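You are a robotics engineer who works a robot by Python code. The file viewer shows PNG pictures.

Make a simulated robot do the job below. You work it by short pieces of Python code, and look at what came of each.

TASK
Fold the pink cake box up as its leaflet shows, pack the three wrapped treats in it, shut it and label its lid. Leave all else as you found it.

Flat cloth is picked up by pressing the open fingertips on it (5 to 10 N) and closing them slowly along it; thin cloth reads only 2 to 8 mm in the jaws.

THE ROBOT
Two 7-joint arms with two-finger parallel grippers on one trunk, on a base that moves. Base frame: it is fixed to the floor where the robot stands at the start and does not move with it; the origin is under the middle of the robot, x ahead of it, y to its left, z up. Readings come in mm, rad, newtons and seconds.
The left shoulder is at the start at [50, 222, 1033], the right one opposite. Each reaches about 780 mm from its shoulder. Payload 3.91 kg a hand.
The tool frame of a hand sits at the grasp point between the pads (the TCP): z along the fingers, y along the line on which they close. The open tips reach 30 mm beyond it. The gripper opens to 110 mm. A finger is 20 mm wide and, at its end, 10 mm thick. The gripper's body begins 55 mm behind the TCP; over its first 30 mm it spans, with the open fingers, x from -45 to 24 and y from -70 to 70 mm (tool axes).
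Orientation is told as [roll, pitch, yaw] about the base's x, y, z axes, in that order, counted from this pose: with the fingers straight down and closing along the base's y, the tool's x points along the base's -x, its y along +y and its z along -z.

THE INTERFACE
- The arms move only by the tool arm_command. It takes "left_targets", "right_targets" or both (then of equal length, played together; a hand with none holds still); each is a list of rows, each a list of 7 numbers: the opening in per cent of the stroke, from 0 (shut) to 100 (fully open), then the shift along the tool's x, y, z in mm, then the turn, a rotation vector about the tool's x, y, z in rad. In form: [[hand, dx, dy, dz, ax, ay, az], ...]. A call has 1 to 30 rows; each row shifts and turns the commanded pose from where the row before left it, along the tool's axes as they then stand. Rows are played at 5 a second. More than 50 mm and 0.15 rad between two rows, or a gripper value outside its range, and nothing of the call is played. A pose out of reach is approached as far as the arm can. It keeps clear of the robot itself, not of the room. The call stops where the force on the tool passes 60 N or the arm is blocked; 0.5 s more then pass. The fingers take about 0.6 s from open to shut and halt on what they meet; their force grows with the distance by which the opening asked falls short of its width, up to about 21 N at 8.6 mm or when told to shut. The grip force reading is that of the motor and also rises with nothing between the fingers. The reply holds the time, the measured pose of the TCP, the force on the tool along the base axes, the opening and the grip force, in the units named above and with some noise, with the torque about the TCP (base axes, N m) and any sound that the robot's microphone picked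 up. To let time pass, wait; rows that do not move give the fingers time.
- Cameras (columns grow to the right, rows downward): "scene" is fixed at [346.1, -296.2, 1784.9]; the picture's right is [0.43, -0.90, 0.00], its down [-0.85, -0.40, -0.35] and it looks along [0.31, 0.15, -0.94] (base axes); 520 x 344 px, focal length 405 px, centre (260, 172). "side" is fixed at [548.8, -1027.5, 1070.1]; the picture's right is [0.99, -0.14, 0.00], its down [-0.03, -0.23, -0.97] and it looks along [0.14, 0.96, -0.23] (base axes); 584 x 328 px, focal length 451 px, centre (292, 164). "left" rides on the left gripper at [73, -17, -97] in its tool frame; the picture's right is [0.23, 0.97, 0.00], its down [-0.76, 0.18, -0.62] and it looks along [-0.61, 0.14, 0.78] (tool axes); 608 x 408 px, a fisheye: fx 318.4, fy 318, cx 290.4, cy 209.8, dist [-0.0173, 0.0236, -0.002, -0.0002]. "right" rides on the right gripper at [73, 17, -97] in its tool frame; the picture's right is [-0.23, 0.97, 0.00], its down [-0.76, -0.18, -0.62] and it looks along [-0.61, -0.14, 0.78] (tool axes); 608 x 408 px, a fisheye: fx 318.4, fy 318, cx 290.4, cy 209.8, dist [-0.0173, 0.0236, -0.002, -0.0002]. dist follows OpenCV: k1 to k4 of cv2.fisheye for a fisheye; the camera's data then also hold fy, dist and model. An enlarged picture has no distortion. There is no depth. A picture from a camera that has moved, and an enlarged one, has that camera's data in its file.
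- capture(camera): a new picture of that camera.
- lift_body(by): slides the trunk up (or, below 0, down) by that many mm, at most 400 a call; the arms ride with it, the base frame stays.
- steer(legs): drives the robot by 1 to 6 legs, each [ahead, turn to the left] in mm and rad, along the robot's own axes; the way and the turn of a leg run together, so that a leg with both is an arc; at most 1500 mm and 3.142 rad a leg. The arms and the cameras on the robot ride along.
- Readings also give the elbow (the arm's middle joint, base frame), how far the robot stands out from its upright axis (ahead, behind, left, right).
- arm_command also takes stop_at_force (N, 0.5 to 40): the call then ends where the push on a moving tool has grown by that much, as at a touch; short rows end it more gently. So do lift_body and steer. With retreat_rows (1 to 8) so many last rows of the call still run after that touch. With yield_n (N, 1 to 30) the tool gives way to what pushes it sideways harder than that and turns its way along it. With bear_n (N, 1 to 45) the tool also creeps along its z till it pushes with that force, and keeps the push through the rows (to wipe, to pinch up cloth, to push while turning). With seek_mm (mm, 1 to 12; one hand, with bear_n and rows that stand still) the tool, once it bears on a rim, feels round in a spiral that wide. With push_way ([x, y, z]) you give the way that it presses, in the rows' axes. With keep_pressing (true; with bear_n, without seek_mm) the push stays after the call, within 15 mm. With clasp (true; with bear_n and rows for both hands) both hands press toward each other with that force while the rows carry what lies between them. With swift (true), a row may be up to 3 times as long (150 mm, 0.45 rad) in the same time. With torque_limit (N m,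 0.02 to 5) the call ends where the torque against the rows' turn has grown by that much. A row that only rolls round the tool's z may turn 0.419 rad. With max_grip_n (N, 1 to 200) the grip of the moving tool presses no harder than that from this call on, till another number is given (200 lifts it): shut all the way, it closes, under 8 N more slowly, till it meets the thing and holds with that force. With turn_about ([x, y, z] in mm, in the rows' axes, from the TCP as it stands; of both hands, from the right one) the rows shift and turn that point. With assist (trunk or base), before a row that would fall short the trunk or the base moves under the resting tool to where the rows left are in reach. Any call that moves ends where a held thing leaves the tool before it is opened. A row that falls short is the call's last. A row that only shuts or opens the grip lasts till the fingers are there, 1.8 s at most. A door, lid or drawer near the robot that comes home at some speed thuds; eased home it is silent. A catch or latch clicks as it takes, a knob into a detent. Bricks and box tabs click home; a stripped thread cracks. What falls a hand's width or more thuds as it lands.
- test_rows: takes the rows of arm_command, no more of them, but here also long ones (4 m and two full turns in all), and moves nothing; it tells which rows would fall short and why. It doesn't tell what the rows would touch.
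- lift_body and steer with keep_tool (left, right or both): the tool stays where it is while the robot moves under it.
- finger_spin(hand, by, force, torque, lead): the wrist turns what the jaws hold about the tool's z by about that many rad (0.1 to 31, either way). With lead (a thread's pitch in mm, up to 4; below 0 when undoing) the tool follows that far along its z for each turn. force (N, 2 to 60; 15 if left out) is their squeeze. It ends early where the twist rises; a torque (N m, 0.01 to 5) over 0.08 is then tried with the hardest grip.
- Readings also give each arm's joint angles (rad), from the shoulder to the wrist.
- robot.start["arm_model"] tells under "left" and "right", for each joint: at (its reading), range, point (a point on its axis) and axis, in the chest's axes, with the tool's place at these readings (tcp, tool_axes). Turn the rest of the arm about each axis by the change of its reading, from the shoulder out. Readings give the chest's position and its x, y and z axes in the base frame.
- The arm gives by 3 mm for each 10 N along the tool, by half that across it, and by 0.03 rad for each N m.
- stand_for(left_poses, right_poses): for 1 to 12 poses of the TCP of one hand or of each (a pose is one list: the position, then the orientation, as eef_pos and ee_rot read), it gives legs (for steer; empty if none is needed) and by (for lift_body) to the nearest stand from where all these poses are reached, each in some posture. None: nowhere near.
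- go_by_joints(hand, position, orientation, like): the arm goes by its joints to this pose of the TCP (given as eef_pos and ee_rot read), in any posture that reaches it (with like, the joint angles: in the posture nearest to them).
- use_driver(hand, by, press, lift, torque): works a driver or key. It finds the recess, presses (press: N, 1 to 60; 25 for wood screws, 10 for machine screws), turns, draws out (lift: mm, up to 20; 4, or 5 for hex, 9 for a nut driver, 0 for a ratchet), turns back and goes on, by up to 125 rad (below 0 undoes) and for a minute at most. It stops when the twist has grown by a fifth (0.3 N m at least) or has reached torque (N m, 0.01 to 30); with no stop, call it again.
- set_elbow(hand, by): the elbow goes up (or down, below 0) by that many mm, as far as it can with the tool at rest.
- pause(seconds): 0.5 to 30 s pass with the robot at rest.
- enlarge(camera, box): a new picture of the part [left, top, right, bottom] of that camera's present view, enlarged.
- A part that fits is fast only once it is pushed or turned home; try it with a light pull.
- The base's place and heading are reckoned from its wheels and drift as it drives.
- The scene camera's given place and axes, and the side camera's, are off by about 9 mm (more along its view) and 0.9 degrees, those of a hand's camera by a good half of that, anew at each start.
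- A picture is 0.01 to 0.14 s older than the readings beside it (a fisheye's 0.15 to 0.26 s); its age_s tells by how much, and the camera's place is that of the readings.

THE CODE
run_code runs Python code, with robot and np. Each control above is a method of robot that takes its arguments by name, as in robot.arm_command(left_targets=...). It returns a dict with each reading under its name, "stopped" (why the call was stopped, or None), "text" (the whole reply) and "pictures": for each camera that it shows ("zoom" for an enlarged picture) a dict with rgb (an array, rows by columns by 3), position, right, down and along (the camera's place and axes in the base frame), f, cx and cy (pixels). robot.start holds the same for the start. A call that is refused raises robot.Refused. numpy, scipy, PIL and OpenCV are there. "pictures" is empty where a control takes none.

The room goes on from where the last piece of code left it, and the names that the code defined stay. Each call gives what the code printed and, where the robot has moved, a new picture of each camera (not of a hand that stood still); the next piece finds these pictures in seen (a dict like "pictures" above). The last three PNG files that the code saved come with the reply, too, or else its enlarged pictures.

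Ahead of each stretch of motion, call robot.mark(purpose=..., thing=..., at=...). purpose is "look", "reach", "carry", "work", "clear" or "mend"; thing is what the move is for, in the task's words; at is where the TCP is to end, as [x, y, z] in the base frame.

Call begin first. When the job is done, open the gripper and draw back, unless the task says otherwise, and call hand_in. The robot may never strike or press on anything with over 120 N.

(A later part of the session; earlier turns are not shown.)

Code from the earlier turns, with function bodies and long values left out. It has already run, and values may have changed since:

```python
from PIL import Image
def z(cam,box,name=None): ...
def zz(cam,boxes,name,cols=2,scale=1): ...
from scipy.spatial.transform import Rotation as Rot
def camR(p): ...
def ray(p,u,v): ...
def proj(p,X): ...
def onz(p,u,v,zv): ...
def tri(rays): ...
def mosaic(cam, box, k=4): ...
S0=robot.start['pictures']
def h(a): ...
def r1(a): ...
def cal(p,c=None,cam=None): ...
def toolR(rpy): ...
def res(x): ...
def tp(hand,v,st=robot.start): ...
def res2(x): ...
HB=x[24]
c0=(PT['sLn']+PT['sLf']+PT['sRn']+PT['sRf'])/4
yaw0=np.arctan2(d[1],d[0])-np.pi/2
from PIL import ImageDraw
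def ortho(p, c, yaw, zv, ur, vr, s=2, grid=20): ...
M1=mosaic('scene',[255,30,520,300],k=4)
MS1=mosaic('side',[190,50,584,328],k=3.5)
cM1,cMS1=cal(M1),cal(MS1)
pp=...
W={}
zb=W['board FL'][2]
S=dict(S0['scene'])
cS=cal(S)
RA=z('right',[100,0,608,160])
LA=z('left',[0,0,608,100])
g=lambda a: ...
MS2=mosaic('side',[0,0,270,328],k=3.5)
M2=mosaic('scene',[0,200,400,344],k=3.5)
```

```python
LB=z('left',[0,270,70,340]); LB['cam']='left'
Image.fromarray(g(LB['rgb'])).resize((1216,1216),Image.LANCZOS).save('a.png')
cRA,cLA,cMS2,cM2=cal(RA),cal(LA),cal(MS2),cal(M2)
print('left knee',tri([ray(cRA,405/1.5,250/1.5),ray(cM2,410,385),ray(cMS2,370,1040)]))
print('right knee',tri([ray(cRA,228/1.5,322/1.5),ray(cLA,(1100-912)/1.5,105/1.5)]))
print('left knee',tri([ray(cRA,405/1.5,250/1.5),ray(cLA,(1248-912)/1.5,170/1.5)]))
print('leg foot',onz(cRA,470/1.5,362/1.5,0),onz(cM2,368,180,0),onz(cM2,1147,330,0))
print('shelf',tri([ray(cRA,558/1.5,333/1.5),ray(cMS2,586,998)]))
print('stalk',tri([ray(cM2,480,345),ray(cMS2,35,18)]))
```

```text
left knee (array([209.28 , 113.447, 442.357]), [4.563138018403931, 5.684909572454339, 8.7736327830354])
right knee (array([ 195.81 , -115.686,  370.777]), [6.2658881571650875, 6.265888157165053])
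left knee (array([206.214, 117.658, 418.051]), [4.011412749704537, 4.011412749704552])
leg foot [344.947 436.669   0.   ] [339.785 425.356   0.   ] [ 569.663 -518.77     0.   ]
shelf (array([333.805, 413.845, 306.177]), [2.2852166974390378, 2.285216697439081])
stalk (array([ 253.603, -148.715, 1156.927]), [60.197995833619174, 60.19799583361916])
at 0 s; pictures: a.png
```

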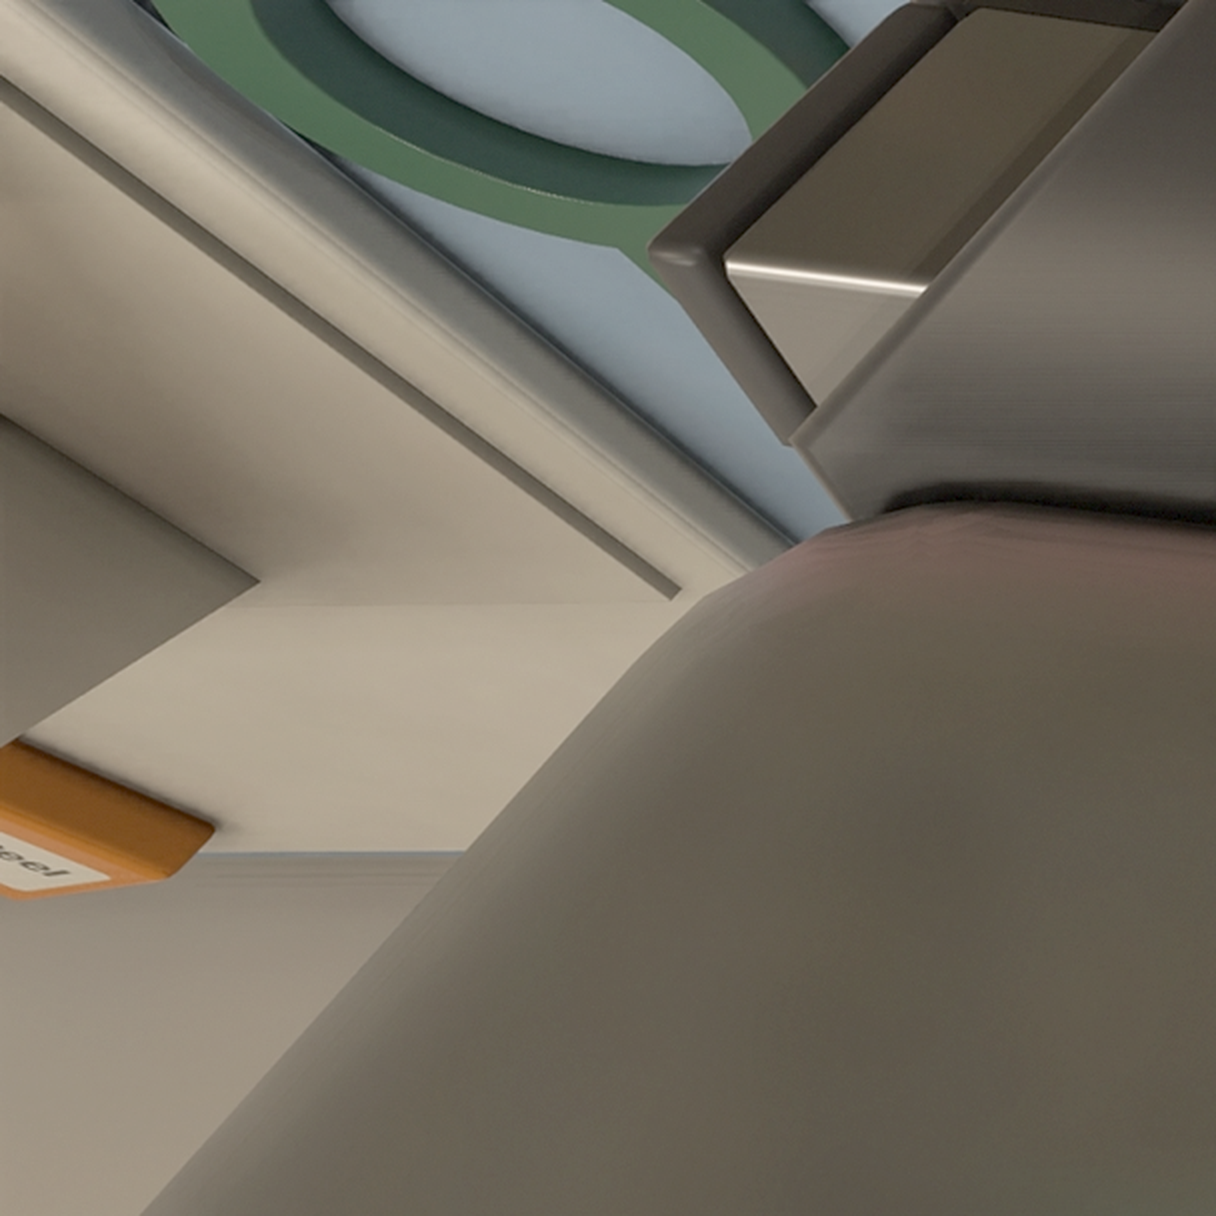

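```python
cLB=cal(LB)
for k,a,zv in(('far-left bottom',(213,828),789),('far-left top',(168,878),805),('far-right top',(15,898),805),('edge bottom',(20,740),789),('strut',(260,582),792),('plate corner',(680,595),792)):
    print(k,onz(cLB,a[0]/2,a[1]/2,zv))
print(tri([ray(cLB,7,449),ray(cMS1,1243,568)]))
AM=robot.start['arm_model']
def fk(hand,q,full=False):
    m=AM[hand]; R=np.eye(3); t=np.zeros(3); pts=[];axs=[]
    for a,p,q0,qi in zip(m['axis'],m['point'],m['at'],q):
        a=np.array(a);p=np.array(p)
        pts.append(R@p+t);axs.append(R@a)
        d=qi-q0;K=np.array([[0,-a[2],a[1]],[a[2],0,-a[0]],[-a[1],a[0],0]])/np.linalg.norm(a)
        Ri=np.eye(3)+np.sin(d)*K+(1-np.cos(d))*K@K
        t=t+R@(p-Ri@p);R=R@Ri
    P=R@np.array(m['tcp'])+t;Rt=R@np.array(m['tool_axes']).T
    return (P,Rt,np.array(pts),np.array(axs)) if full else (P,Rt)
def ik(hand,P,Rt,q0,iters=80):
    rg=np.array(AM[hand]['range']);q=np.clip(np.array(q0,float),rg[:,0],rg[:,1]);mid=rg.mean(1);hw=(rg[:,1]-rg[:,0])/2
    for i in range(iters):
        p,R,pts,ax=fk(hand,q,True)
        e=np.r_[(P-p)/300,Rot.from_matrix(Rt@R.T).as_rotvec()]
        J=np.vstack([np.cross(ax,p-pts).T/300,ax.T])
        Jp=J.T@np.linalg.inv(J@J.T+1e-3*np.eye(6))
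        s=(q-mid)/hw; n=-0.15*s**5 if i<iters-12 else 0*s
        dq=Jp@e+(np.eye(7)-Jp@J)@n
        dq*=min(1,0.3/(np.abs(dq).max()+1e-9)); q=np.clip(q+dq,rg[:,0],rg[:,1])
    p,R=fk(hand,q)
    return q,np.linalg.norm(P-p),np.linalg.norm(Rot.from_matrix(Rt@R.T).as_rotvec()),np.min(np.minimum(q-rg[:,0],rg[:,1]-q))
def nz(v): v=np.array(v,float); return v/np.linalg.norm(v)
def frame(zd,yd=None,xd=None):
    zd=nz(zd)
    if yd is not None: y=nz(np.array(yd,float)-zd*np.dot(yd,zd)); return np.array([np.cross(y,zd),y,zd]).T
    xx=nz(np.array(xd,float)-zd*np.dot(xd,zd)); return np.array([xx,np.cross(zd,xx),zd]).T
D=np.radians
keys=[('right','hook',(-150,-70,-15),frame((.6,.35,-.72),yd=(0,1,0))),('right','fw120',(-50,-70,50),frame((.6,.35,-.72),yd=(0,1,0))),
('left','hold',(10,50,0),frame((0,0,-1),yd=(0,1,0))),('right','holdtilt',(10,-20,0),frame((.45,.15,-.88),yd=(0,1,0))),
('left','ear',(112,175,0),frame((0,0,-1),yd=(0,1,0))),('left','ear45',(112,140,25),frame((0,-1,-1),yd=(0,1,0))),('left','ear115',(60,150,30),frame((.3,-.7,-.64),yd=(.9,0,.42))),
('left','earin',(35,115,40),frame((.4,0,-.9),yd=(0,1,0))),('left','fear',(-95,165,35),frame((0,0,-1),yd=(0,1,0))),
('left','side',(0,290,0),frame((0,0,-1),yd=(1,0,0))),('left','sideb',(0,230,0),frame((0,0,-1),yd=(0,1,0))),('left','side2',(0,130,130),frame((0,-.4,-.9),yd=(0,1,0))),
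('right','side',(0,-290,0),frame((0,0,-1),yd=(-1,0,0))),('right','sideb',(0,-230,0),frame((0,0,-1),yd=(0,1,0))),('right','side2',(0,-130,130),frame((0,.4,-.9),yd=(0,1,0))),
('left','wing',(90,160,180),frame((.3,-.9,-.3),yd=(1,0,0))),('left','tuck',(100,0,280),frame((.6,-.6,-.5),yd=(0,1,0)))]
for dist in(400,450):
  for ch in(1100,1170,1230):
    out=[]
    for hand,n,tip,Rt in keys:
        P=np.array(tip)+[dist,0,781-ch]-30*Rt[:,2]
        q,ep,er,mg=ik(hand,P,Rt,AM[hand]['at'])
        out.append(f"{hand[0]}{n}:{mg:.2f}"+(f"(!{ep:.0f},{er:.2f})" if ep>1 or er>.01 else ''))
    print(dist,ch,' '.join(out))
```

```text
far-left bottom [1090.017 -318.546  789.   ]
far-left top [1077.709 -307.875  805.   ]
far-right top [1099.351 -351.251  805.   ]
edge bottom [1046.949 -337.704  789.   ]
strut [ 943.773 -236.238  792.   ]
plate corner [ 929.156 -149.872  792.   ]
(array([1105.015, -356.461,  802.309]), [0.8449431525891334, 0.8449431525890969])
400 1100 rhook:0.00(!44,0.16) rfw120:0.00(!6,0.02) lhold:0.57 rholdtilt:0.45 lear:0.56 lear45:0.70 lear115:0.66 learin:0.40 lfear:0.19 lside:0.57 lsideb:0.55 lside2:0.51 rside:0.00(!0,0.87) rsideb:0.57 rside2:0.51 lwing:0.76 ltuck:0.45
400 1170 rhook:0.00(!75,0.49) rfw120:0.00(!37,0.21) lhold:0.59 rholdtilt:0.29 lear:0.62 lear45:0.75 lear115:0.81 learin:0.50 lfear:0.28 lside:0.68 lsideb:0.64 lside2:0.53 rside:0.00(!0,0.83) rsideb:0.68 rside2:0.53 lwing:0.84 ltuck:0.42
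400 1230 rhook:0.00(!108,0.62) rfw120:0.00(!45,0.28) lhold:0.64 rholdtilt:0.16 lear:0.70 lear45:0.77 lear115:0.98 learin:0.63 lfear:0.41 lside:0.78 lsideb:0.71 lside2:0.60 rside:0.00(!0,0.80) rsideb:0.82 rside2:0.60 lwing:0.87 ltuck:0.44
450 1100 rhook:0.00(!67,0.37) rfw120:0.14 lhold:0.56 rholdtilt:0.54 lear:0.54 lear45:0.62 lear115:0.87 learin:0.58 lfear:0.38 lside:0.57 lsideb:0.56 lside2:0.60 rside:0.00(!0,0.98) rsideb:0.64 rside2:0.65 lwing:0.79 ltuck:0.66
450 1170 rhook:0.00(!85,0.50) rfw120:0.00(!11,0.07) lhold:0.60 rholdtilt:0.38 lear:0.62 lear45:0.66 lear115:1.02 learin:0.63 lfear:0.46 lside:0.67 lsideb:0.64 lside2:0.68 rside:0.00(!0,0.98) rsideb:0.72 rside2:0.71 lwing:0.81 ltuck:0.63
450 1230 rhook:0.00(!67,0.48) rfw120:0.00(!26,0.17) lhold:0.66 rholdtilt:0.27 lear:0.65 lear45:0.34 lear115:1.08 learin:0.71 lfear:0.58 lside:0.76 lsideb:0.71 lside2:0.75 rside:0.00(!0,1.00) rsideb:0.69 rside2:0.66 lwing:0.80 ltuck:0.65
at 0 s; pictures: none, as the robot has not moved
```

```python
from scipy.spatial.transform import Slerp
BOX=dict(c=np.array([c0[0],c0[1],HB]),yaw=float(yaw0))
def Rz(a): return Rot.from_euler('z',a).as_matrix()
def B2W(p): return BOX['c']+np.asarray(p,float)@Rz(BOX['yaw']).T
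def W2B(p): return (np.asarray(p,float)-BOX['c'])@Rz(BOX['yaw'])
def tipB(tip,Rb,g,off=(0,0,30)):
    "pose from a point of the tool (off, tool axes) in the box frame"
    R=Rz(BOX['yaw'])@Rb; return (B2W(tip)-R@np.array(off,float),R,float(g))
def rpy(R): return Rot.from_matrix(R@np.diag([-1.,1,-1])).as_euler('xyz')
LAST=dict(robot.start)
def meas(hand,r=None):
    r=r or LAST; return np.array(r[hand+'_eef_pos'],float),toolR(r[hand+'_ee_rot'])
CMD={hd:(*meas(hd),100.) for hd in('left','right')}
def lerp(a,b,t):
    return (a[0]+(b[0]-a[0])*t, a[1]@Rot.from_rotvec(t*Rot.from_matrix(a[1].T@b[1]).as_rotvec()).as_matrix(), a[2]+(b[2]-a[2])*t)
def dist(a,b): return np.linalg.norm(a[0]-b[0]),np.linalg.norm(Rot.from_matrix(a[1].T@b[1]).as_rotvec())
def seg(a,b,v=30,w=.11,n=None):
    d,an=dist(a,b); n=n or max(1,int(np.ceil(max(d/v,an/w)))); return [lerp(a,b,(i+1)/n) for i in range(n)]
def flow(poses,v=35,w=.12,n=None,blend=25,ease=True):
    "rounded path through the poses (first = start), evenly timed with soft start and end"
    fine=[poses[0]]
    for a,b in zip(poses[:-1],poses[1:]):
        d,an=dist(a,b); fine+=seg(a,b,n=max(2,int(np.ceil(max(d/2,an/(2*w/v))))))
    P=np.array([f[0] for f in fine]); k=int(blend/2/2)
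    if k>0 and len(poses)>2:
        Q=P.copy()
        for i in range(len(P)):
            kk=min(2*k,i,len(P)-1-i); wt=(kk+1-np.abs(np.arange(-kk,kk+1))).astype(float); Q[i]=wt@P[i-kk:i+kk+1]/wt.sum()
        fine=[(q,f[1],f[2]) for q,f in zip(Q,fine)]
    c=np.r_[0,np.cumsum([max(dist(a,b)[0]/v,dist(a,b)[1]/w,1e-6) for a,b in zip(fine[:-1],fine[1:])])]
    m=int(np.ceil(c[-1]))+(1 if ease else 0); n=max(n or 0,m,1)
    sp=np.ones(n)
    if ease and n>2: sp[0]=sp[-1]=.5
    out=[]
    for s in np.cumsum(sp)/sp.sum()*c[-1]:
        i=min(max(np.searchsorted(c,s)-1,0),len(fine)-2); out.append(lerp(fine[i],fine[i+1],float(np.clip((s-c[i])/(c[i+1]-c[i]),0,1))))
    return out
def torows(start,poses):
    rows=[];a=start
    for b in poses:
        rows.append([float(np.clip(b[2],0,100))]+[float(x) for x in a[1].T@(b[0]-a[0])]+[float(x) for x in Rot.from_matrix(a[1].T@b[1]).as_rotvec()]); a=b
    return rows
def state(r=None):
    r=r or LAST
    for hd in('left','right'):
        if hd+'_eef_pos' not in r: continue
        P,R=meas(hd,r); e=dist((P,R),CMD[hd])
        print(hd,'tipB',W2B(P+30*R[:,2]).round(1),'F_B',(np.array(r[hd+'_contact_force'])@Rz(BOX['yaw'])).round(1),'T',r[hd+'_ft_torque'],'gap',r[hd+'_finger_gap'],'gf',r[hd+'_grasp_force'],'off cmd',(( P-CMD[hd][0])@Rz(BOX['yaw'])).round(1),round(e[1],3),'q',r[hd+'_joint angles'])
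def extra(r):
    keys=('t:','left_','right_','trunk','robot x','stands','chest')
    t=[l for l in r['text'].split('\n') if l.strip() and (not l.startswith(keys) or 'mean' in l)]
    if t: print(' | '.join(t))
def sync(hd,g=None): CMD[hd]=(*meas(hd),CMD[hd][2] if g is None else g)
def play(left=None,right=None,quiet=False,**kw):
    n=max(len(left or []),len(right or [])); tr={hd:p+[p[-1]]*(n-len(p)) for hd,p in(('left',left),('right',right)) if p}
    for i in range(0,n,30):
        args={hd+'_targets':torows(CMD[hd],p[i:i+30]) for hd,p in tr.items()}
        r=robot.arm_command(**args,**kw); LAST.update(r)
        for hd,p in tr.items(): CMD[hd]=p[i:i+30][-1]
        extra(r)
        if r['stopped'] or 'bear_n' in kw or 'yield_n' in kw:
            for hd in tr: sync(hd)
        if r['stopped']: print('STOPPED',r['stopped']); break
    if not quiet: state()
    return r
def test(left=None,right=None):
    for hd,p in(('left',left),('right',right)):
        if not p: continue
        k=int(np.ceil(len(p)/30)); pp=p[k-1::k] if len(p)%k==0 else p[k-1::k]+[p[-1]]
        print(hd,len(p),robot.test_rows(**{hd+'_targets':torows(CMD[hd],pp[:30])})['text'])
DOWN=frame((0,0,-1),yd=(0,1,0))
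def tool(el,az,xd=None):
    "tool pointing along azimuth az (box frame, deg) and el degrees under the level; camera below/behind"
    e,a=D(el),D(az); return frame((np.cos(e)*np.cos(a),np.cos(e)*np.sin(a),-np.sin(e)),yd=(-np.sin(a),np.cos(a),0))
RH=tool(52,10)
CORN=(-10,0,30)
def fw(th,r=62,v=-65): return tipB((-77-r*np.cos(D(th)),v,-1+r*np.sin(D(th))),RH,0,CORN)
pre=tipB((-166,-65,-12),RH,0,CORN)
Rp=flow([CMD['right'],tipB((-172,-75,50),RH,0,CORN),pre])
Lp=flow([CMD['left'],tipB((15,60,50),DOWN,40),tipB((15,55,6),DOWN,40)])
test(Lp,Rp+[tipB((-143,-65,-22),RH,0,CORN)]+[fw(t) for t in range(-10,125,10)])
print(len(Lp),len(Rp))
```

```text
left 8 every row is in reach
right 24 every row is in reach
8 9
at 0 s; pictures: scene, side
```

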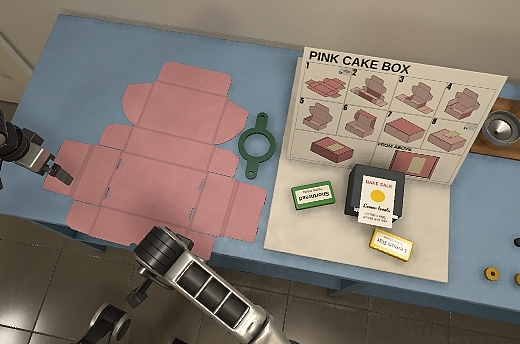

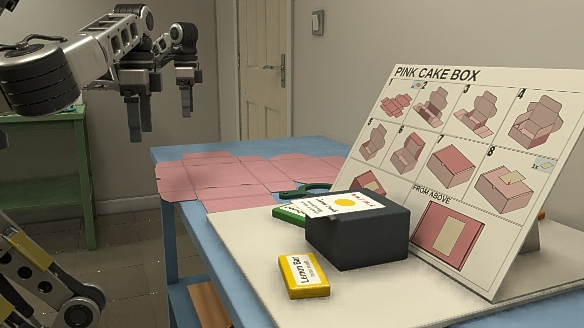

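```python
robot.mark(purpose='reach',thing='pink cake box: floor (left hand) and front wall (right hand)',at=[float(v) for v in pre[0]])
Lp=flow([CMD['left'],tipB((15,60,50),DOWN,40),tipB((15,55,6),DOWN,40)],n=10)
Rp=flow([CMD['right'],tipB((-172,-75,50),RH,0,CORN),pre],n=10)
r=play(Lp,Rp)
robot.mark(purpose='work',thing='hold the pink cake box down',at=[float(v) for v in tipB((15,55,0),DOWN,40)[0]])
r=play(left=[CMD['left']]*5,bear_n=12,keep_pressing=True); print(r['text'])
```

```text
left joints allow a turn about the tool's z of: [3.84, -2.094] | right joints allow a turn about the tool's z of: [5.061, -2.443]
left tipB [12.6 54.4  6.8] F_B [ 0.4 -0.9 -0.2] T [0.0, -0.02, 0.02] gap 43.9 gf 0.1 off cmd [-2.4 -0.7  0.8] 0.004 q [1.407, 0.422, -1.389, 1.255, 1.393, -1.634, 0.983]
right tipB [-170.7  -66.9  -20.1] F_B [ 0.2 -0.6 -0.9] T [0.01, -0.02, 0.01] gap 0.0 gf 16.7 off cmd [ 3.1 -0.5 -2. ] 0.002 q [1.323, 0.494, -1.773, 2.313, -2.616, 1.468, -1.567]
left_mean force: [-1.55, 0.71, 8.37] | right_mean force: [0.14, -0.15, -0.16] | left joints allow a turn about the tool's z of: [3.84, -2.269]
left tipB [14.2 54.3  1.3] F_B [-1.7  1.9 12.7] T [0.08, 0.08, 0.03] gap 43.9 gf 0.1 off cmd [0. 0. 0.] 0.0 q [1.396, 0.421, -1.389, 1.248, 1.384, -1.623, 0.977]
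right tipB [-171.7  -67.3  -18.6] F_B [-0.3  0.8  0.4] T [-0.01, 0.0, -0.03] gap 0.0 gf 16.8 off cmd [ 2.  -1.  -0.5] 0.005 q [1.321, 0.496, -1.773, 2.314, -2.618, 1.47, -1.567]
t: 3.8
left_eef_pos: [538.7, 131.2, 812.0]
left_ee_rot: [0.0, -0.002, 0.169]
left_contact_force: [-2.0, 1.6, 12.7]
left_mean force: [-1.55, 0.71, 8.37]
left_still pressing with: 12
left_ft_torque: [0.08, 0.08, 0.03]
left_finger_gap: 43.9
left_grasp_force: 0.1
left_joint angles: [1.396, 0.421, -1.389, 1.248, 1.384, -1.623, 0.977]
left_elbow: [328.0, 326.1, 992.2]
right_eef_pos: [358.8, -26.6, 785.7]
right_ee_rot: [0.0, -0.668, 0.345]
right_contact_force: [-0.4, 0.7, 0.4]
right_mean force: [0.14, -0.15, -0.16]
right_ft_torque: [-0.01, 0.0, -0.03]
right_finger_gap: 0.0
right_grasp_force: 16.8
right_joint angles: [1.321, 0.496, -1.773, 2.314, -2.618, 1.47, -1.567]
right_elbow: [314.3, -344.0, 967.7]
left joints allow a turn about the tool's z of: [3.84, -2.269]
trunk travel left (down, up): [-275.0, 207.0]
robot x, y, heading: [-1.2, -3.4, 0.002]
stands out: [586.0, 293.0, 394.0, 407.0]
chest position: [-0.9, -1.1, 1035.2]
chest axes: [[1.0, 0.0, 0.0013], [0.0, 1.0, 0.0001], [-0.0013, -0.0001, 1.0]]
at 4 s; pictures: scene, right, left, side
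```

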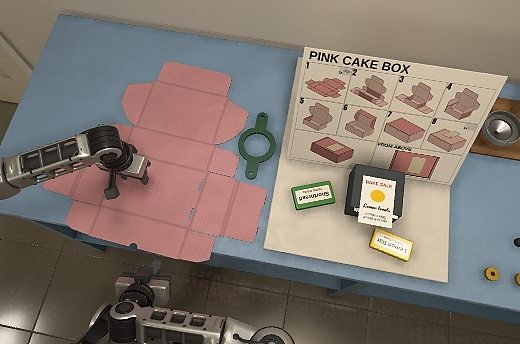

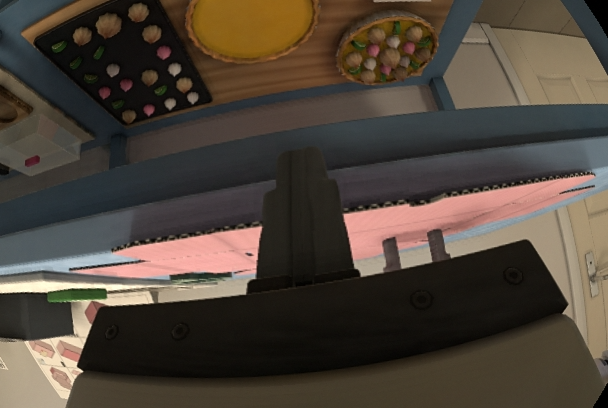

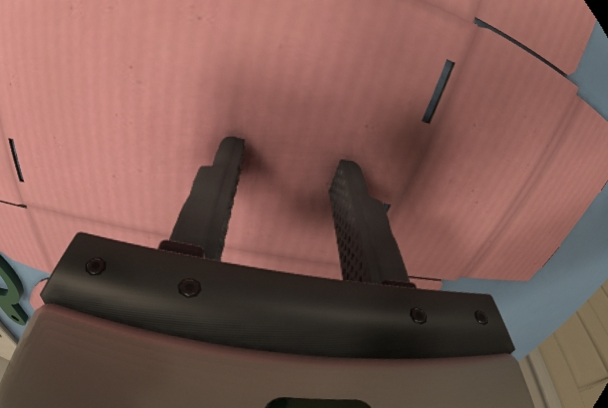

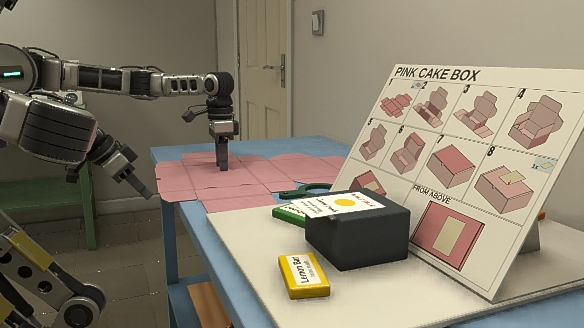

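```python
BOX['c'][2]=782.
robot.mark(purpose='work',thing='front wall of the pink cake box',at=[float(v) for v in fw(110)[0]])
p=flow([CMD['right'],tipB((-152,-65,-18),RH,0,CORN),tipB((-142,-65,-16),RH,0,CORN)]+[fw(t) for t in range(-10,111,5)],v=11,blend=8)
r=play(right=p+[p[-1]]*8)
def ov(cam,box,name=None,scale=2,gam=1):
    q=z(cam,box); q['cam']=cam; a=q['rgb'] if gam==1 else (255*(q['rgb']/255.)**gam).astype(np.uint8)
    if name: Image.fromarray(a).resize((int(a.shape[1]*scale),int(a.shape[0]*scale)),Image.LANCZOS).save(name)
    return cal(q)
q=ov('side',[130,110,290,220],'a.png')
```

```text
left_mean force: [1.27, 0.14, 12.16] | right_mean force: [-2.53, -0.59, 3.12] | right joints allow a turn about the tool's z of: [5.585, -1.92]
left tipB [15.6 52.6  0.5] F_B [ 1.2 -0.8 11.3] T [0.11, 0.06, 0.08] gap 43.9 gf 0.0 off cmd [ 1.2 -1.6  0.5] 0.007 q [1.398, 0.417, -1.389, 1.243, 1.382, -1.62, 0.981]
right tipB [-62.  -66.3  54.7] F_B [-2.7  0.8  2.7] T [-0.01, -0.03, 0.01] gap 0.0 gf 16.4 off cmd [ 1.3 -0.1  3.5] 0.011 q [1.503, 0.452, -1.59, 1.984, -2.283, 1.318, -1.866]
at 9 s; pictures: scene, right, side, a.png
```

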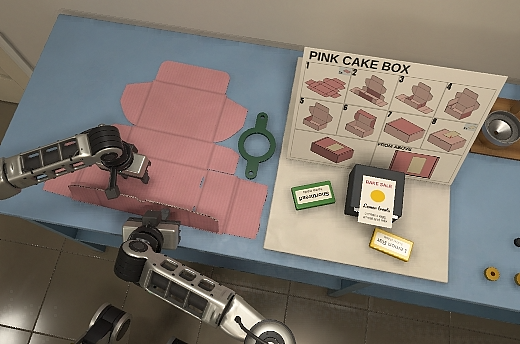

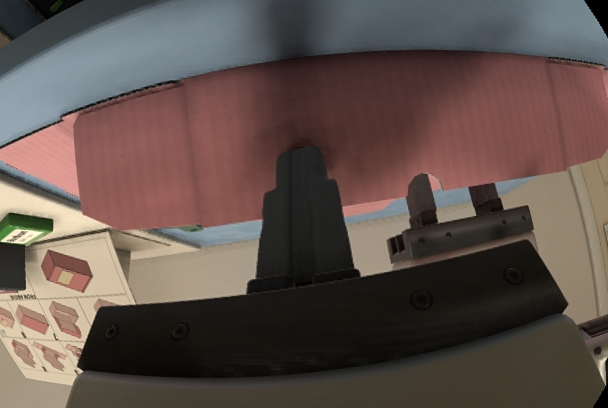

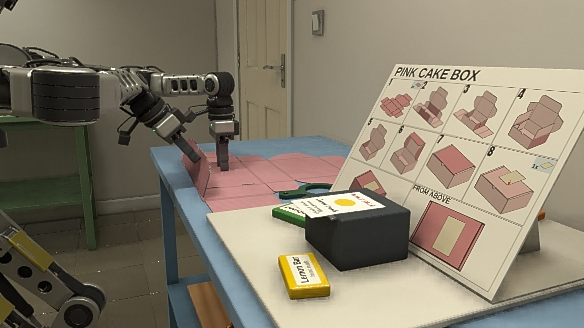

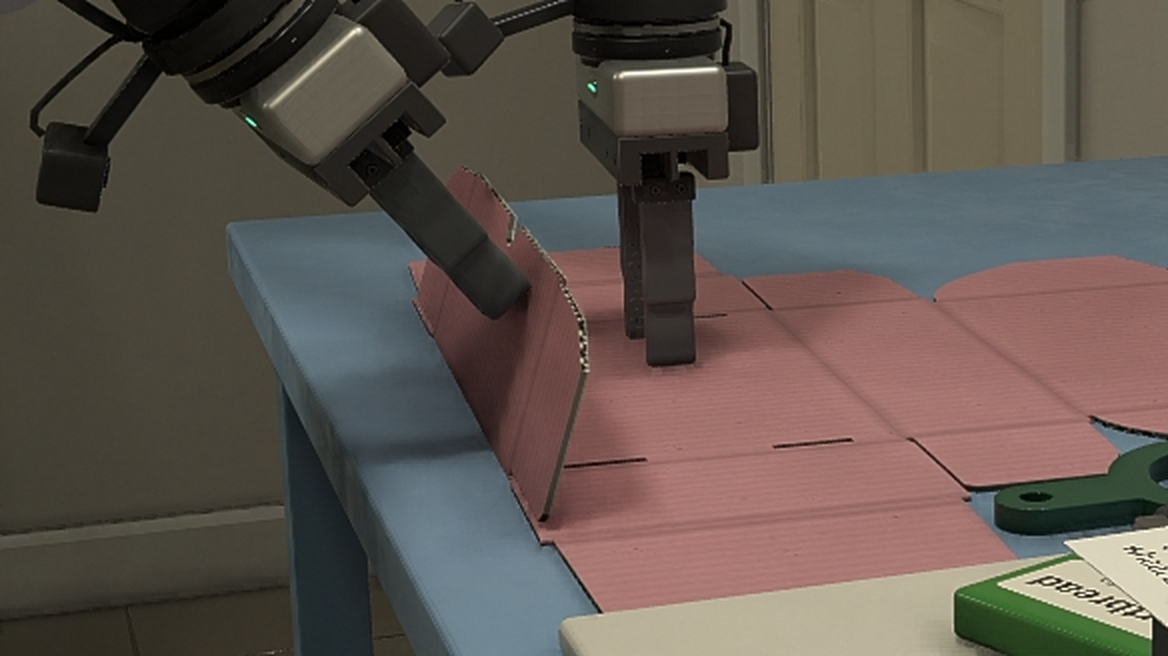

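```python
def hinge(p,ax,ang):
    R=Rot.from_rotvec(nz(ax)*D(ang)).as_matrix(); T=np.eye(4); T[:3,:3]=R; T[:3,3]=np.array(p,float)-R@np.array(p,float); return T
ANG=dict(front=0,back=0,lid=0,tuck=0,feL=0,feR=0,beL=0,beR=0,wL=0,wR=0,oL=0,oR=0,sL=0,sR=0,iL=0,iR=0)
HZ=-1.0
def panels(A=None,**kw):
    A={**ANG,**(A or {}),**kw}; T={'base':np.eye(4)}; Pn={}
    Pn['base']=[(-77,-118.5),(-77,118.5),(77,118.5),(77,-118.5)]
    T['front']=hinge((-77,0,HZ),(0,1,0),A['front']); Pn['front']=[(-77,-115.5),(-154.5,-115.5),(-154.5,-11),(-144,0),(-154.5,11),(-154.5,115.5),(-77,115.5)]
    T['back']=hinge((77,0,HZ),(0,-1,0),A['back']); Pn['back']=[(77,-115.5),(155,-115.5),(155,115.5),(77,115.5)]
    T['lid']=T['back']@hinge((155,0,HZ),(0,-1,0),A['lid']); Pn['lid']=[(155,-107.5),(305,-107.5),(305,107.5),(155,107.5)]
    T['tuck']=T['lid']@hinge((305,0,HZ),(0,-1,0),A['tuck']); Pn['tuck']=[(305,-102.5),(356,-102.5),(371,-96),(377,-82),(377,82),(371,96),(356,102.5),(305,102.5)]
    for s,c in((1,'L'),(-1,'R')):
        ear=[(80,115.5),(80,184),(84,187.5),(137,187.5),(150,163),(153,115.5)]
        T['fe'+c]=T['front']@hinge((0,s*115.5,HZ),(s,0,0),A['fe'+c]); Pn['fe'+c]=[(-a,s*b) for a,b in ear]
        T['be'+c]=T['back']@hinge((0,s*115.5,HZ),(s,0,0),A['be'+c]); Pn['be'+c]=[(a,s*b) for a,b in ear]
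        T['w'+c]=T['lid']@hinge((0,s*107.5,HZ),(s,0,0),A['w'+c]); Pn['w'+c]=[(a,s*b) for a,b in[(158,107.5),(160,119),(165,130),(174,142),(186,153),(202,165),(221,176),(274,176),(298,107.5)]]
        T['o'+c]=hinge((0,s*118.5,HZ),(s,0,0),A['o'+c]); Pn['o'+c]=[(-78,s*118.5),(-78,s*197),(78,s*197),(78,s*118.5)]
        T['s'+c]=T['o'+c]@hinge((0,s*197,HZ),(s,0,0),A['s'+c]); Pn['s'+c]=[(-74,s*197),(-74,s*203.5),(74,s*203.5),(74,s*197)]
        T['i'+c]=T['s'+c]@hinge((0,s*203.5,HZ),(s,0,0),A['i'+c]); Pn['i'+c]=[(a,s*b) for a,b in[(-74,203.5),(-71,279.5),(-55,279.5),(-54,282),(-27,282),(-26,279.5),(26,279.5),(27,282),(54,282),(55,279.5),(71,279.5),(74,203.5)]]
        for k,t in enumerate((1,-1)): T[f'slot{c}{k}']=T['base']; Pn[f'slot{c}{k}']=[(t*25,s*109.5),(t*56.5,s*109.5),(t*56.5,s*114),(t*25,s*114)]
    return {k:np.array([(T[k]@[a,b,-1,1])[:3] for a,b in Pn[k]]) for k in Pn},T
def overlay(q,name=None,scale=2,gam=1,only=None,**kw):
    a=q['rgb'] if gam==1 else (255*(q['rgb']/255.)**gam).astype(np.uint8)
    im=Image.fromarray(a).resize((int(a.shape[1]*scale),int(a.shape[0]*scale)),Image.LANCZOS); dr=ImageDraw.Draw(im,'RGBA')
    for k,pl in panels(**kw)[0].items():
        if only and not k.startswith(only): continue
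        pl=np.vstack([pl,pl[:1]]); pts=np.vstack([np.linspace(a_,b_,6) for a_,b_ in zip(pl[:-1],pl[1:])]); Wp=B2W(pts)
        if ((Wp-q['position'])@q['along']).min()<5: continue
        dr.line([tuple(u) for u in (proj(q,Wp)+.5)*scale],fill=(0,255,255,170),width=1)
    if name: im.save(name)
    return im
r=robot.pause(seconds=3); LAST.update(r); extra(r); state()
q=ov('side',[130,110,290,220]); overlay(q,'a.png',front=109)
q2=ov('scene',[30,110,280,275]); overlay(q2,'b.png',scale=2.5,front=109);
```

```text
left_mean force: [1.24, -0.05, 11.04] | right_mean force: [-2.24, -0.31, 2.78]
left tipB [15.6 52.6  0.5] F_B [ 1.1 -0.1 11.3] T [0.07, 0.07, 0.15] gap 43.9 gf 0.1 off cmd [ 1.2 -1.6  0.5] 0.007 q [1.398, 0.417, -1.389, 1.243, 1.382, -1.62, 0.981]
right tipB [-61.9 -66.3  54.6] F_B [-2.2  0.1  3.1] T [0.0, -0.03, 0.01] gap 0.0 gf 16.7 off cmd [ 1.4 -0.1  3.4] 0.011 q [1.503, 0.452, -1.59, 1.984, -2.283, 1.318, -1.866]
at 12 s; pictures: scene, side, a.png, b.png
```

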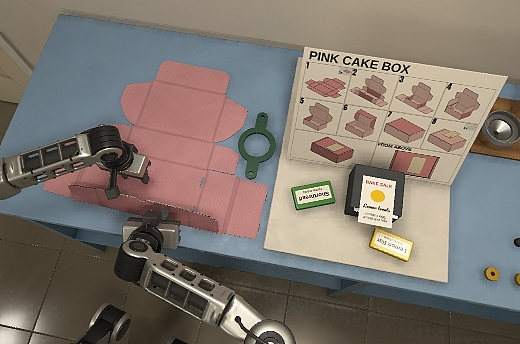

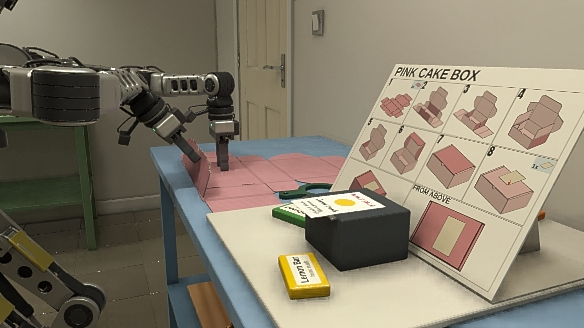

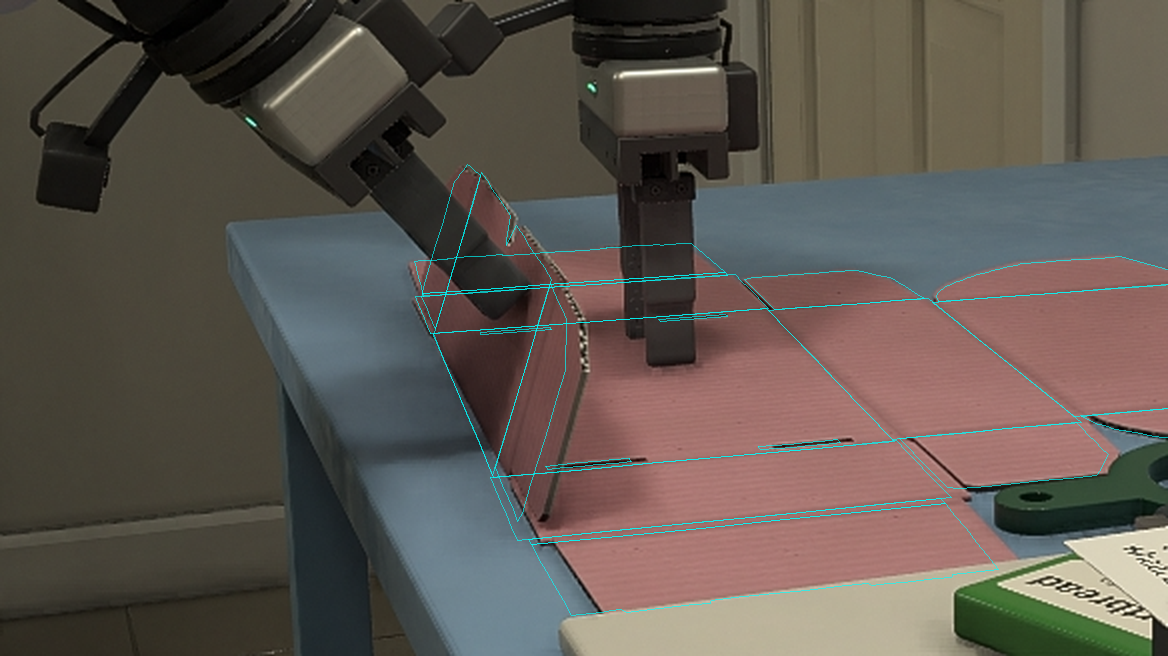

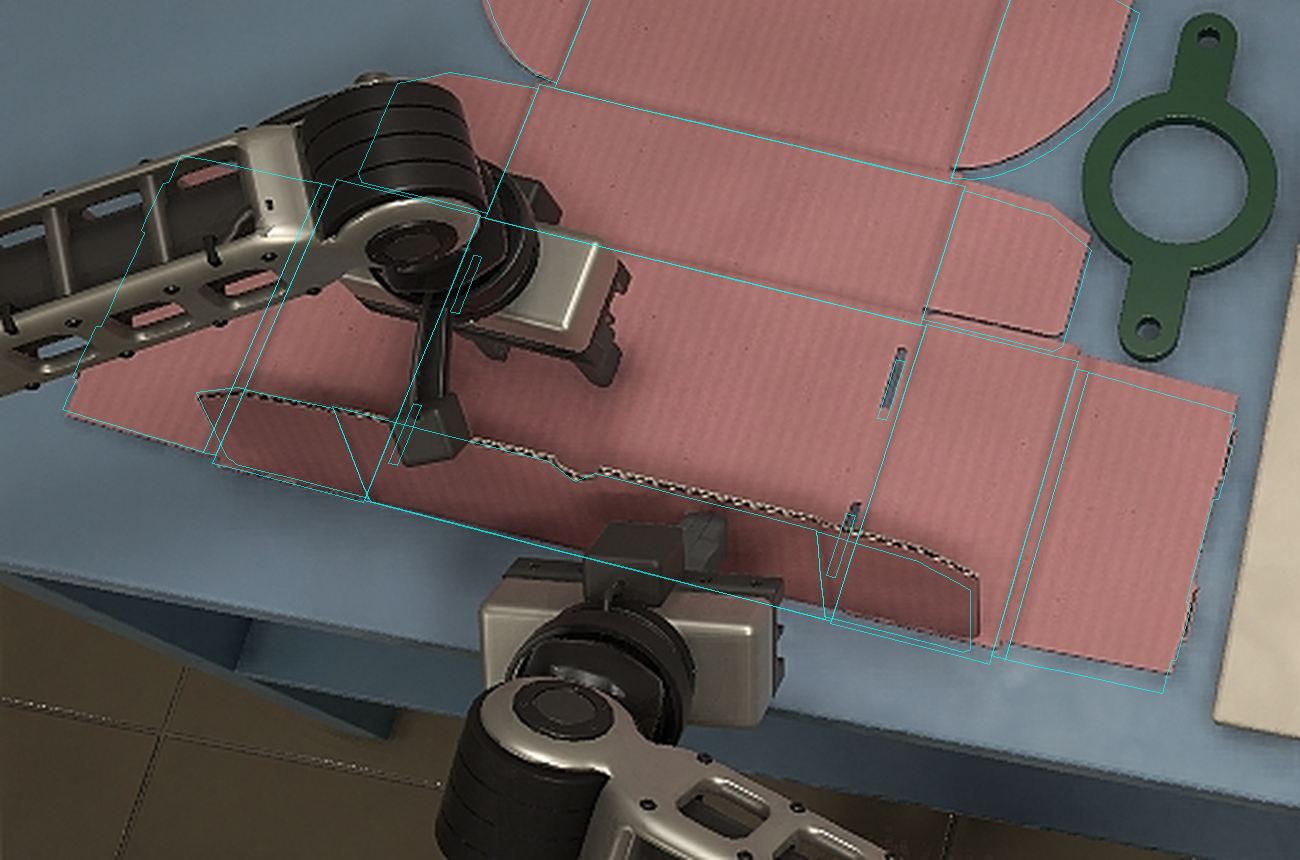

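```python
robot.mark(purpose='clear',thing='front wall of the pink cake box',at=[float(v) for v in fw(62)[0]])
p=flow([CMD['right']]+[fw(t) for t in range(105,61,-5)],v=12,blend=8)
r=play(right=p+[p[-1]]*3)
BOX['yaw']=yaw0+D(1.3); BOX['c'][:2]=c0+np.array([1.5,0])
q=ov('side',[130,110,290,220]); overlay(q,'a.png',front=80)
q2=ov('scene',[30,110,280,275]); overlay(q2,'b.png',scale=2.5,front=80);
```

```text
left_mean force: [0.8, 0.01, 11.84] | right_mean force: [-0.51, -0.01, -0.28] | right joints allow a turn about the tool's z of: [5.411, -2.269]
left tipB [15.7 52.6  0.5] F_B [ 0.6  0.3 11.7] T [0.09, 0.03, 0.09] gap 43.9 gf 0.0 off cmd [ 1.3 -1.7  0.5] 0.007 q [1.398, 0.417, -1.389, 1.243, 1.382, -1.621, 0.981]
right tipB [-111.2  -67.3   49.4] F_B [-0.4 -0.3 -0.4] T [0.01, 0.03, 0.0] gap 0.0 gf 17.1 off cmd [-0.3 -1.   0.3] 0.003 q [1.491, 0.489, -1.607, 2.169, -2.325, 1.408, -1.744]
at 14 s; pictures: scene, right, side, a.png, b.png
```

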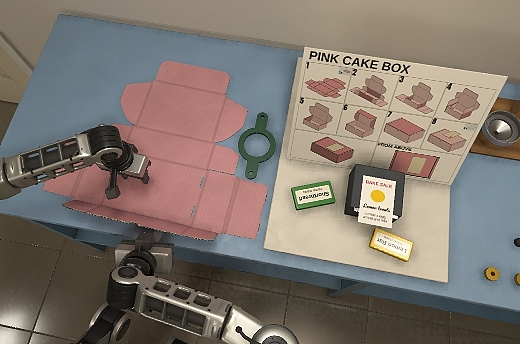

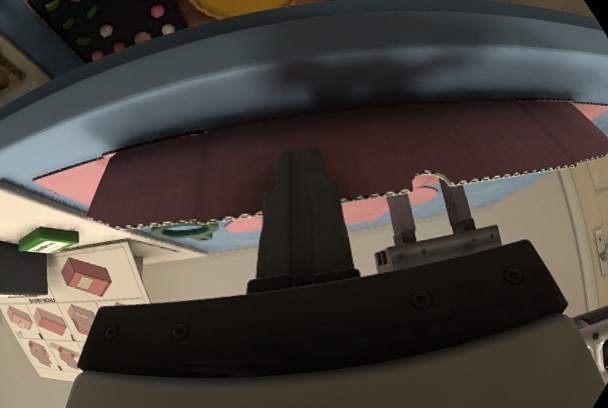

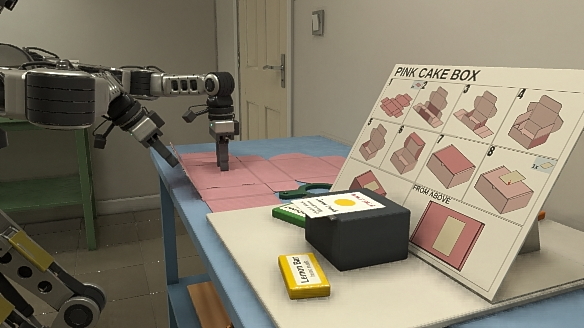

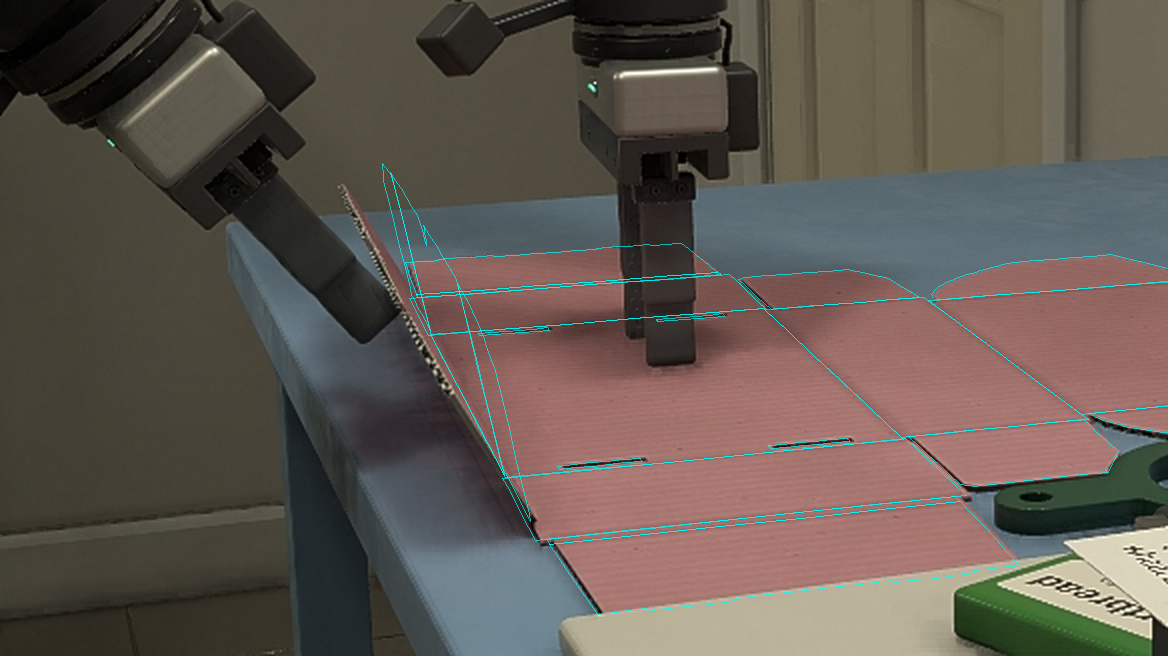

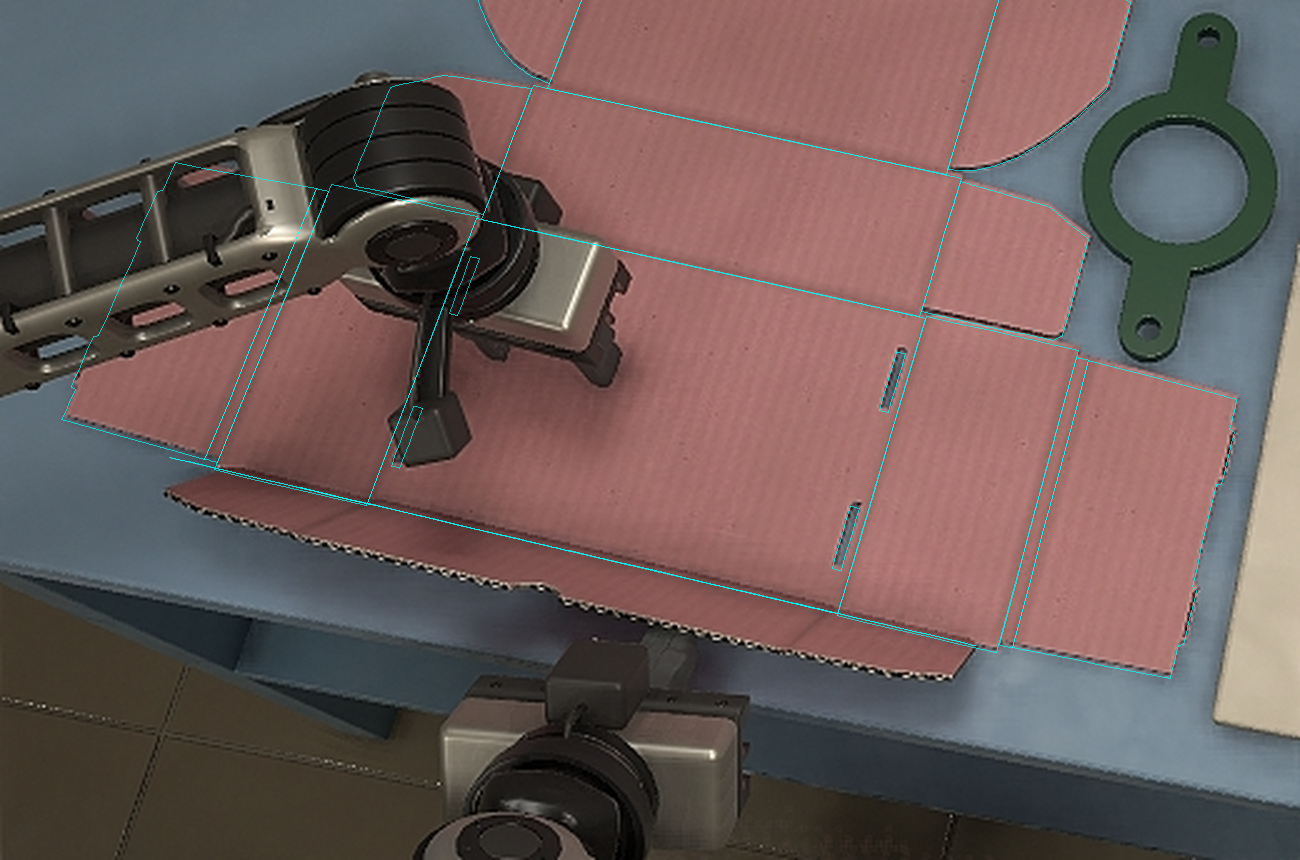

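```python
robot.mark(purpose='work',thing='crease the front wall of the pink cake box',at=[float(v) for v in fw(144)[0]])
p=flow([CMD['right']]+[fw(t) for t in range(70,145,2)],v=12,blend=8)
r=play(right=p+[p[-1]]*4)
for i in range(3):
    r=robot.pause(seconds=1); LAST.update(r); extra(r)
state()
q=ov('side',[130,110,290,220]); overlay(q,'a.png',front=140)
```

```text
left_mean force: [2.47, 0.01, 12.01] | right_mean force: [-5.69, -1.03, 7.32] | right joints allow a turn about the tool's z of: [5.585, -1.745]
left tipB [15.5 52.5  0.5] F_B [ 1.8  0.2 12.6] T [0.11, 0.06, 0.07] gap 43.5 gf 0.1 off cmd [ 1.4 -1.7  0.5] 0.006 q [1.396, 0.415, -1.389, 1.241, 1.381, -1.62, 0.979]
right tipB [-34.8 -66.6  34.3] F_B [-4.8 -0.1  6.2] T [0.0, -0.03, -0.04] gap 0.0 gf 16.5 off cmd [-0.4 -0.2  4.9] 0.009 q [1.47, 0.428, -1.614, 1.854, -2.3, 1.218, -1.946]
left_mean force: [1.55, -0.33, 12.37] | right_mean force: [-4.65, -0.87, 6.72]
left_mean force: [1.79, -0.07, 12.35] | right_mean force: [-4.81, -0.88, 6.75]
left_mean force: [1.72, 0.03, 12.2] | right_mean force: [-4.16, -0.99, 6.55]
left tipB [15.5 52.5  0.5] F_B [ 2.3 -0.1 12.4] T [0.11, 0.03, 0.09] gap 43.5 gf 0.0 off cmd [ 1.4 -1.7  0.5] 0.006 q [1.396, 0.415, -1.389, 1.241, 1.381, -1.62, 0.979]
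right tipB [-34.7 -66.6  34.2] F_B [-5.3  0.4  6.1] T [-0.02, -0.05, -0.03] gap 0.0 gf 16.5 off cmd [-0.3 -0.2  4.8] 0.009 q [1.47, 0.428, -1.614, 1.852, -2.3, 1.218, -1.946]
at 20 s; pictures: scene, right, side, a.png
```

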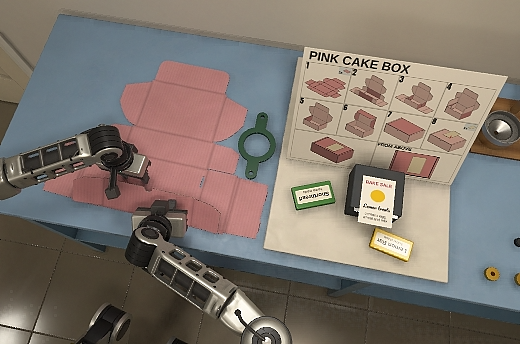

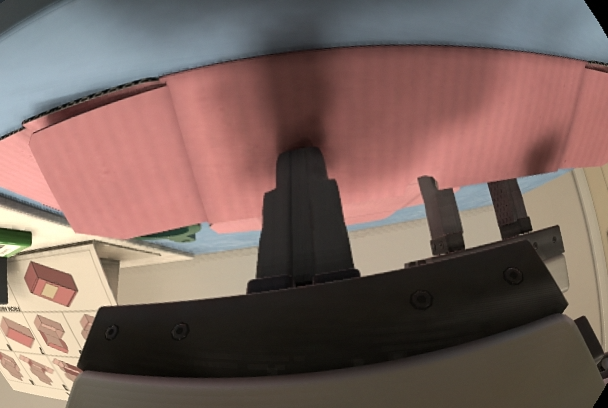

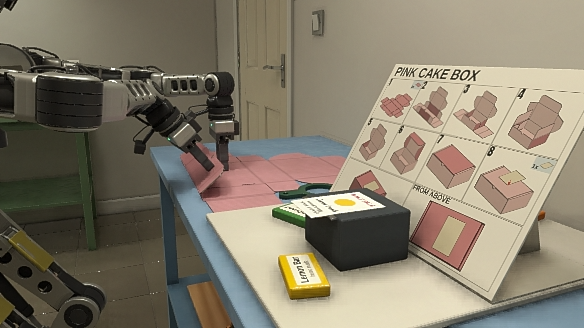

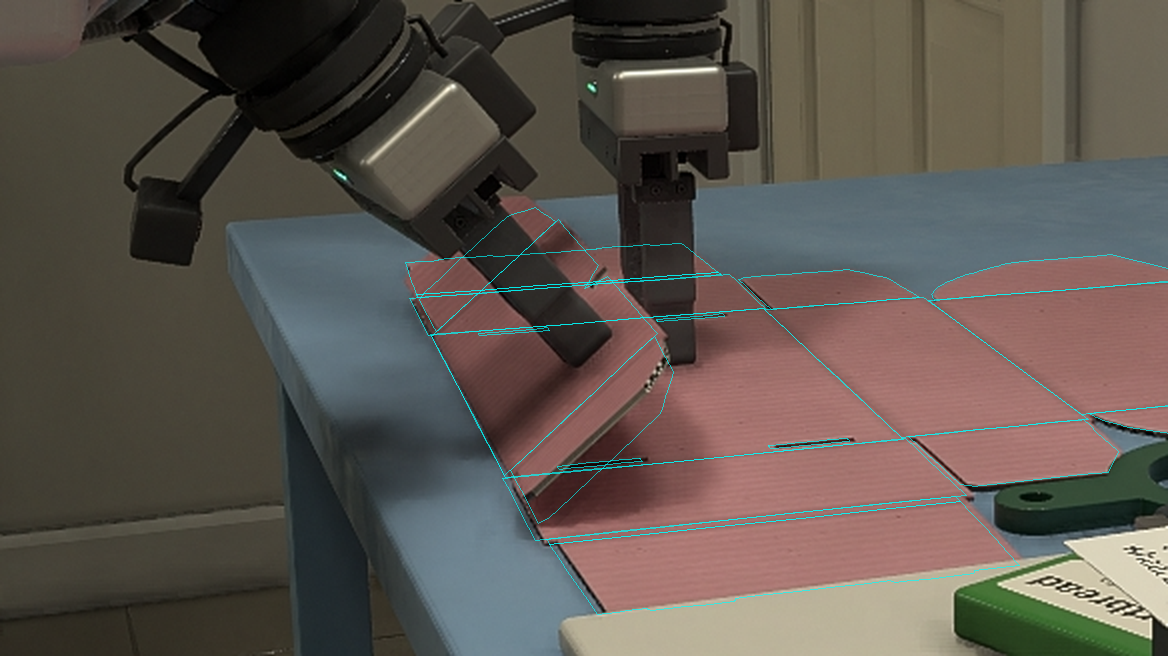

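```python
q=ov('right',[0,40,220,260],'a.png',scale=2,gam=.8)
q=ov('side',[175,150,235,205],'b.png',gam=.7)
q2=ov('scene',[40,165,240,265]); overlay(q2,'c.png',scale=2.5,front=138,feL=-8,feR=-8);
```

```text
at 20 s; pictures: a.png, b.png, c.png
```

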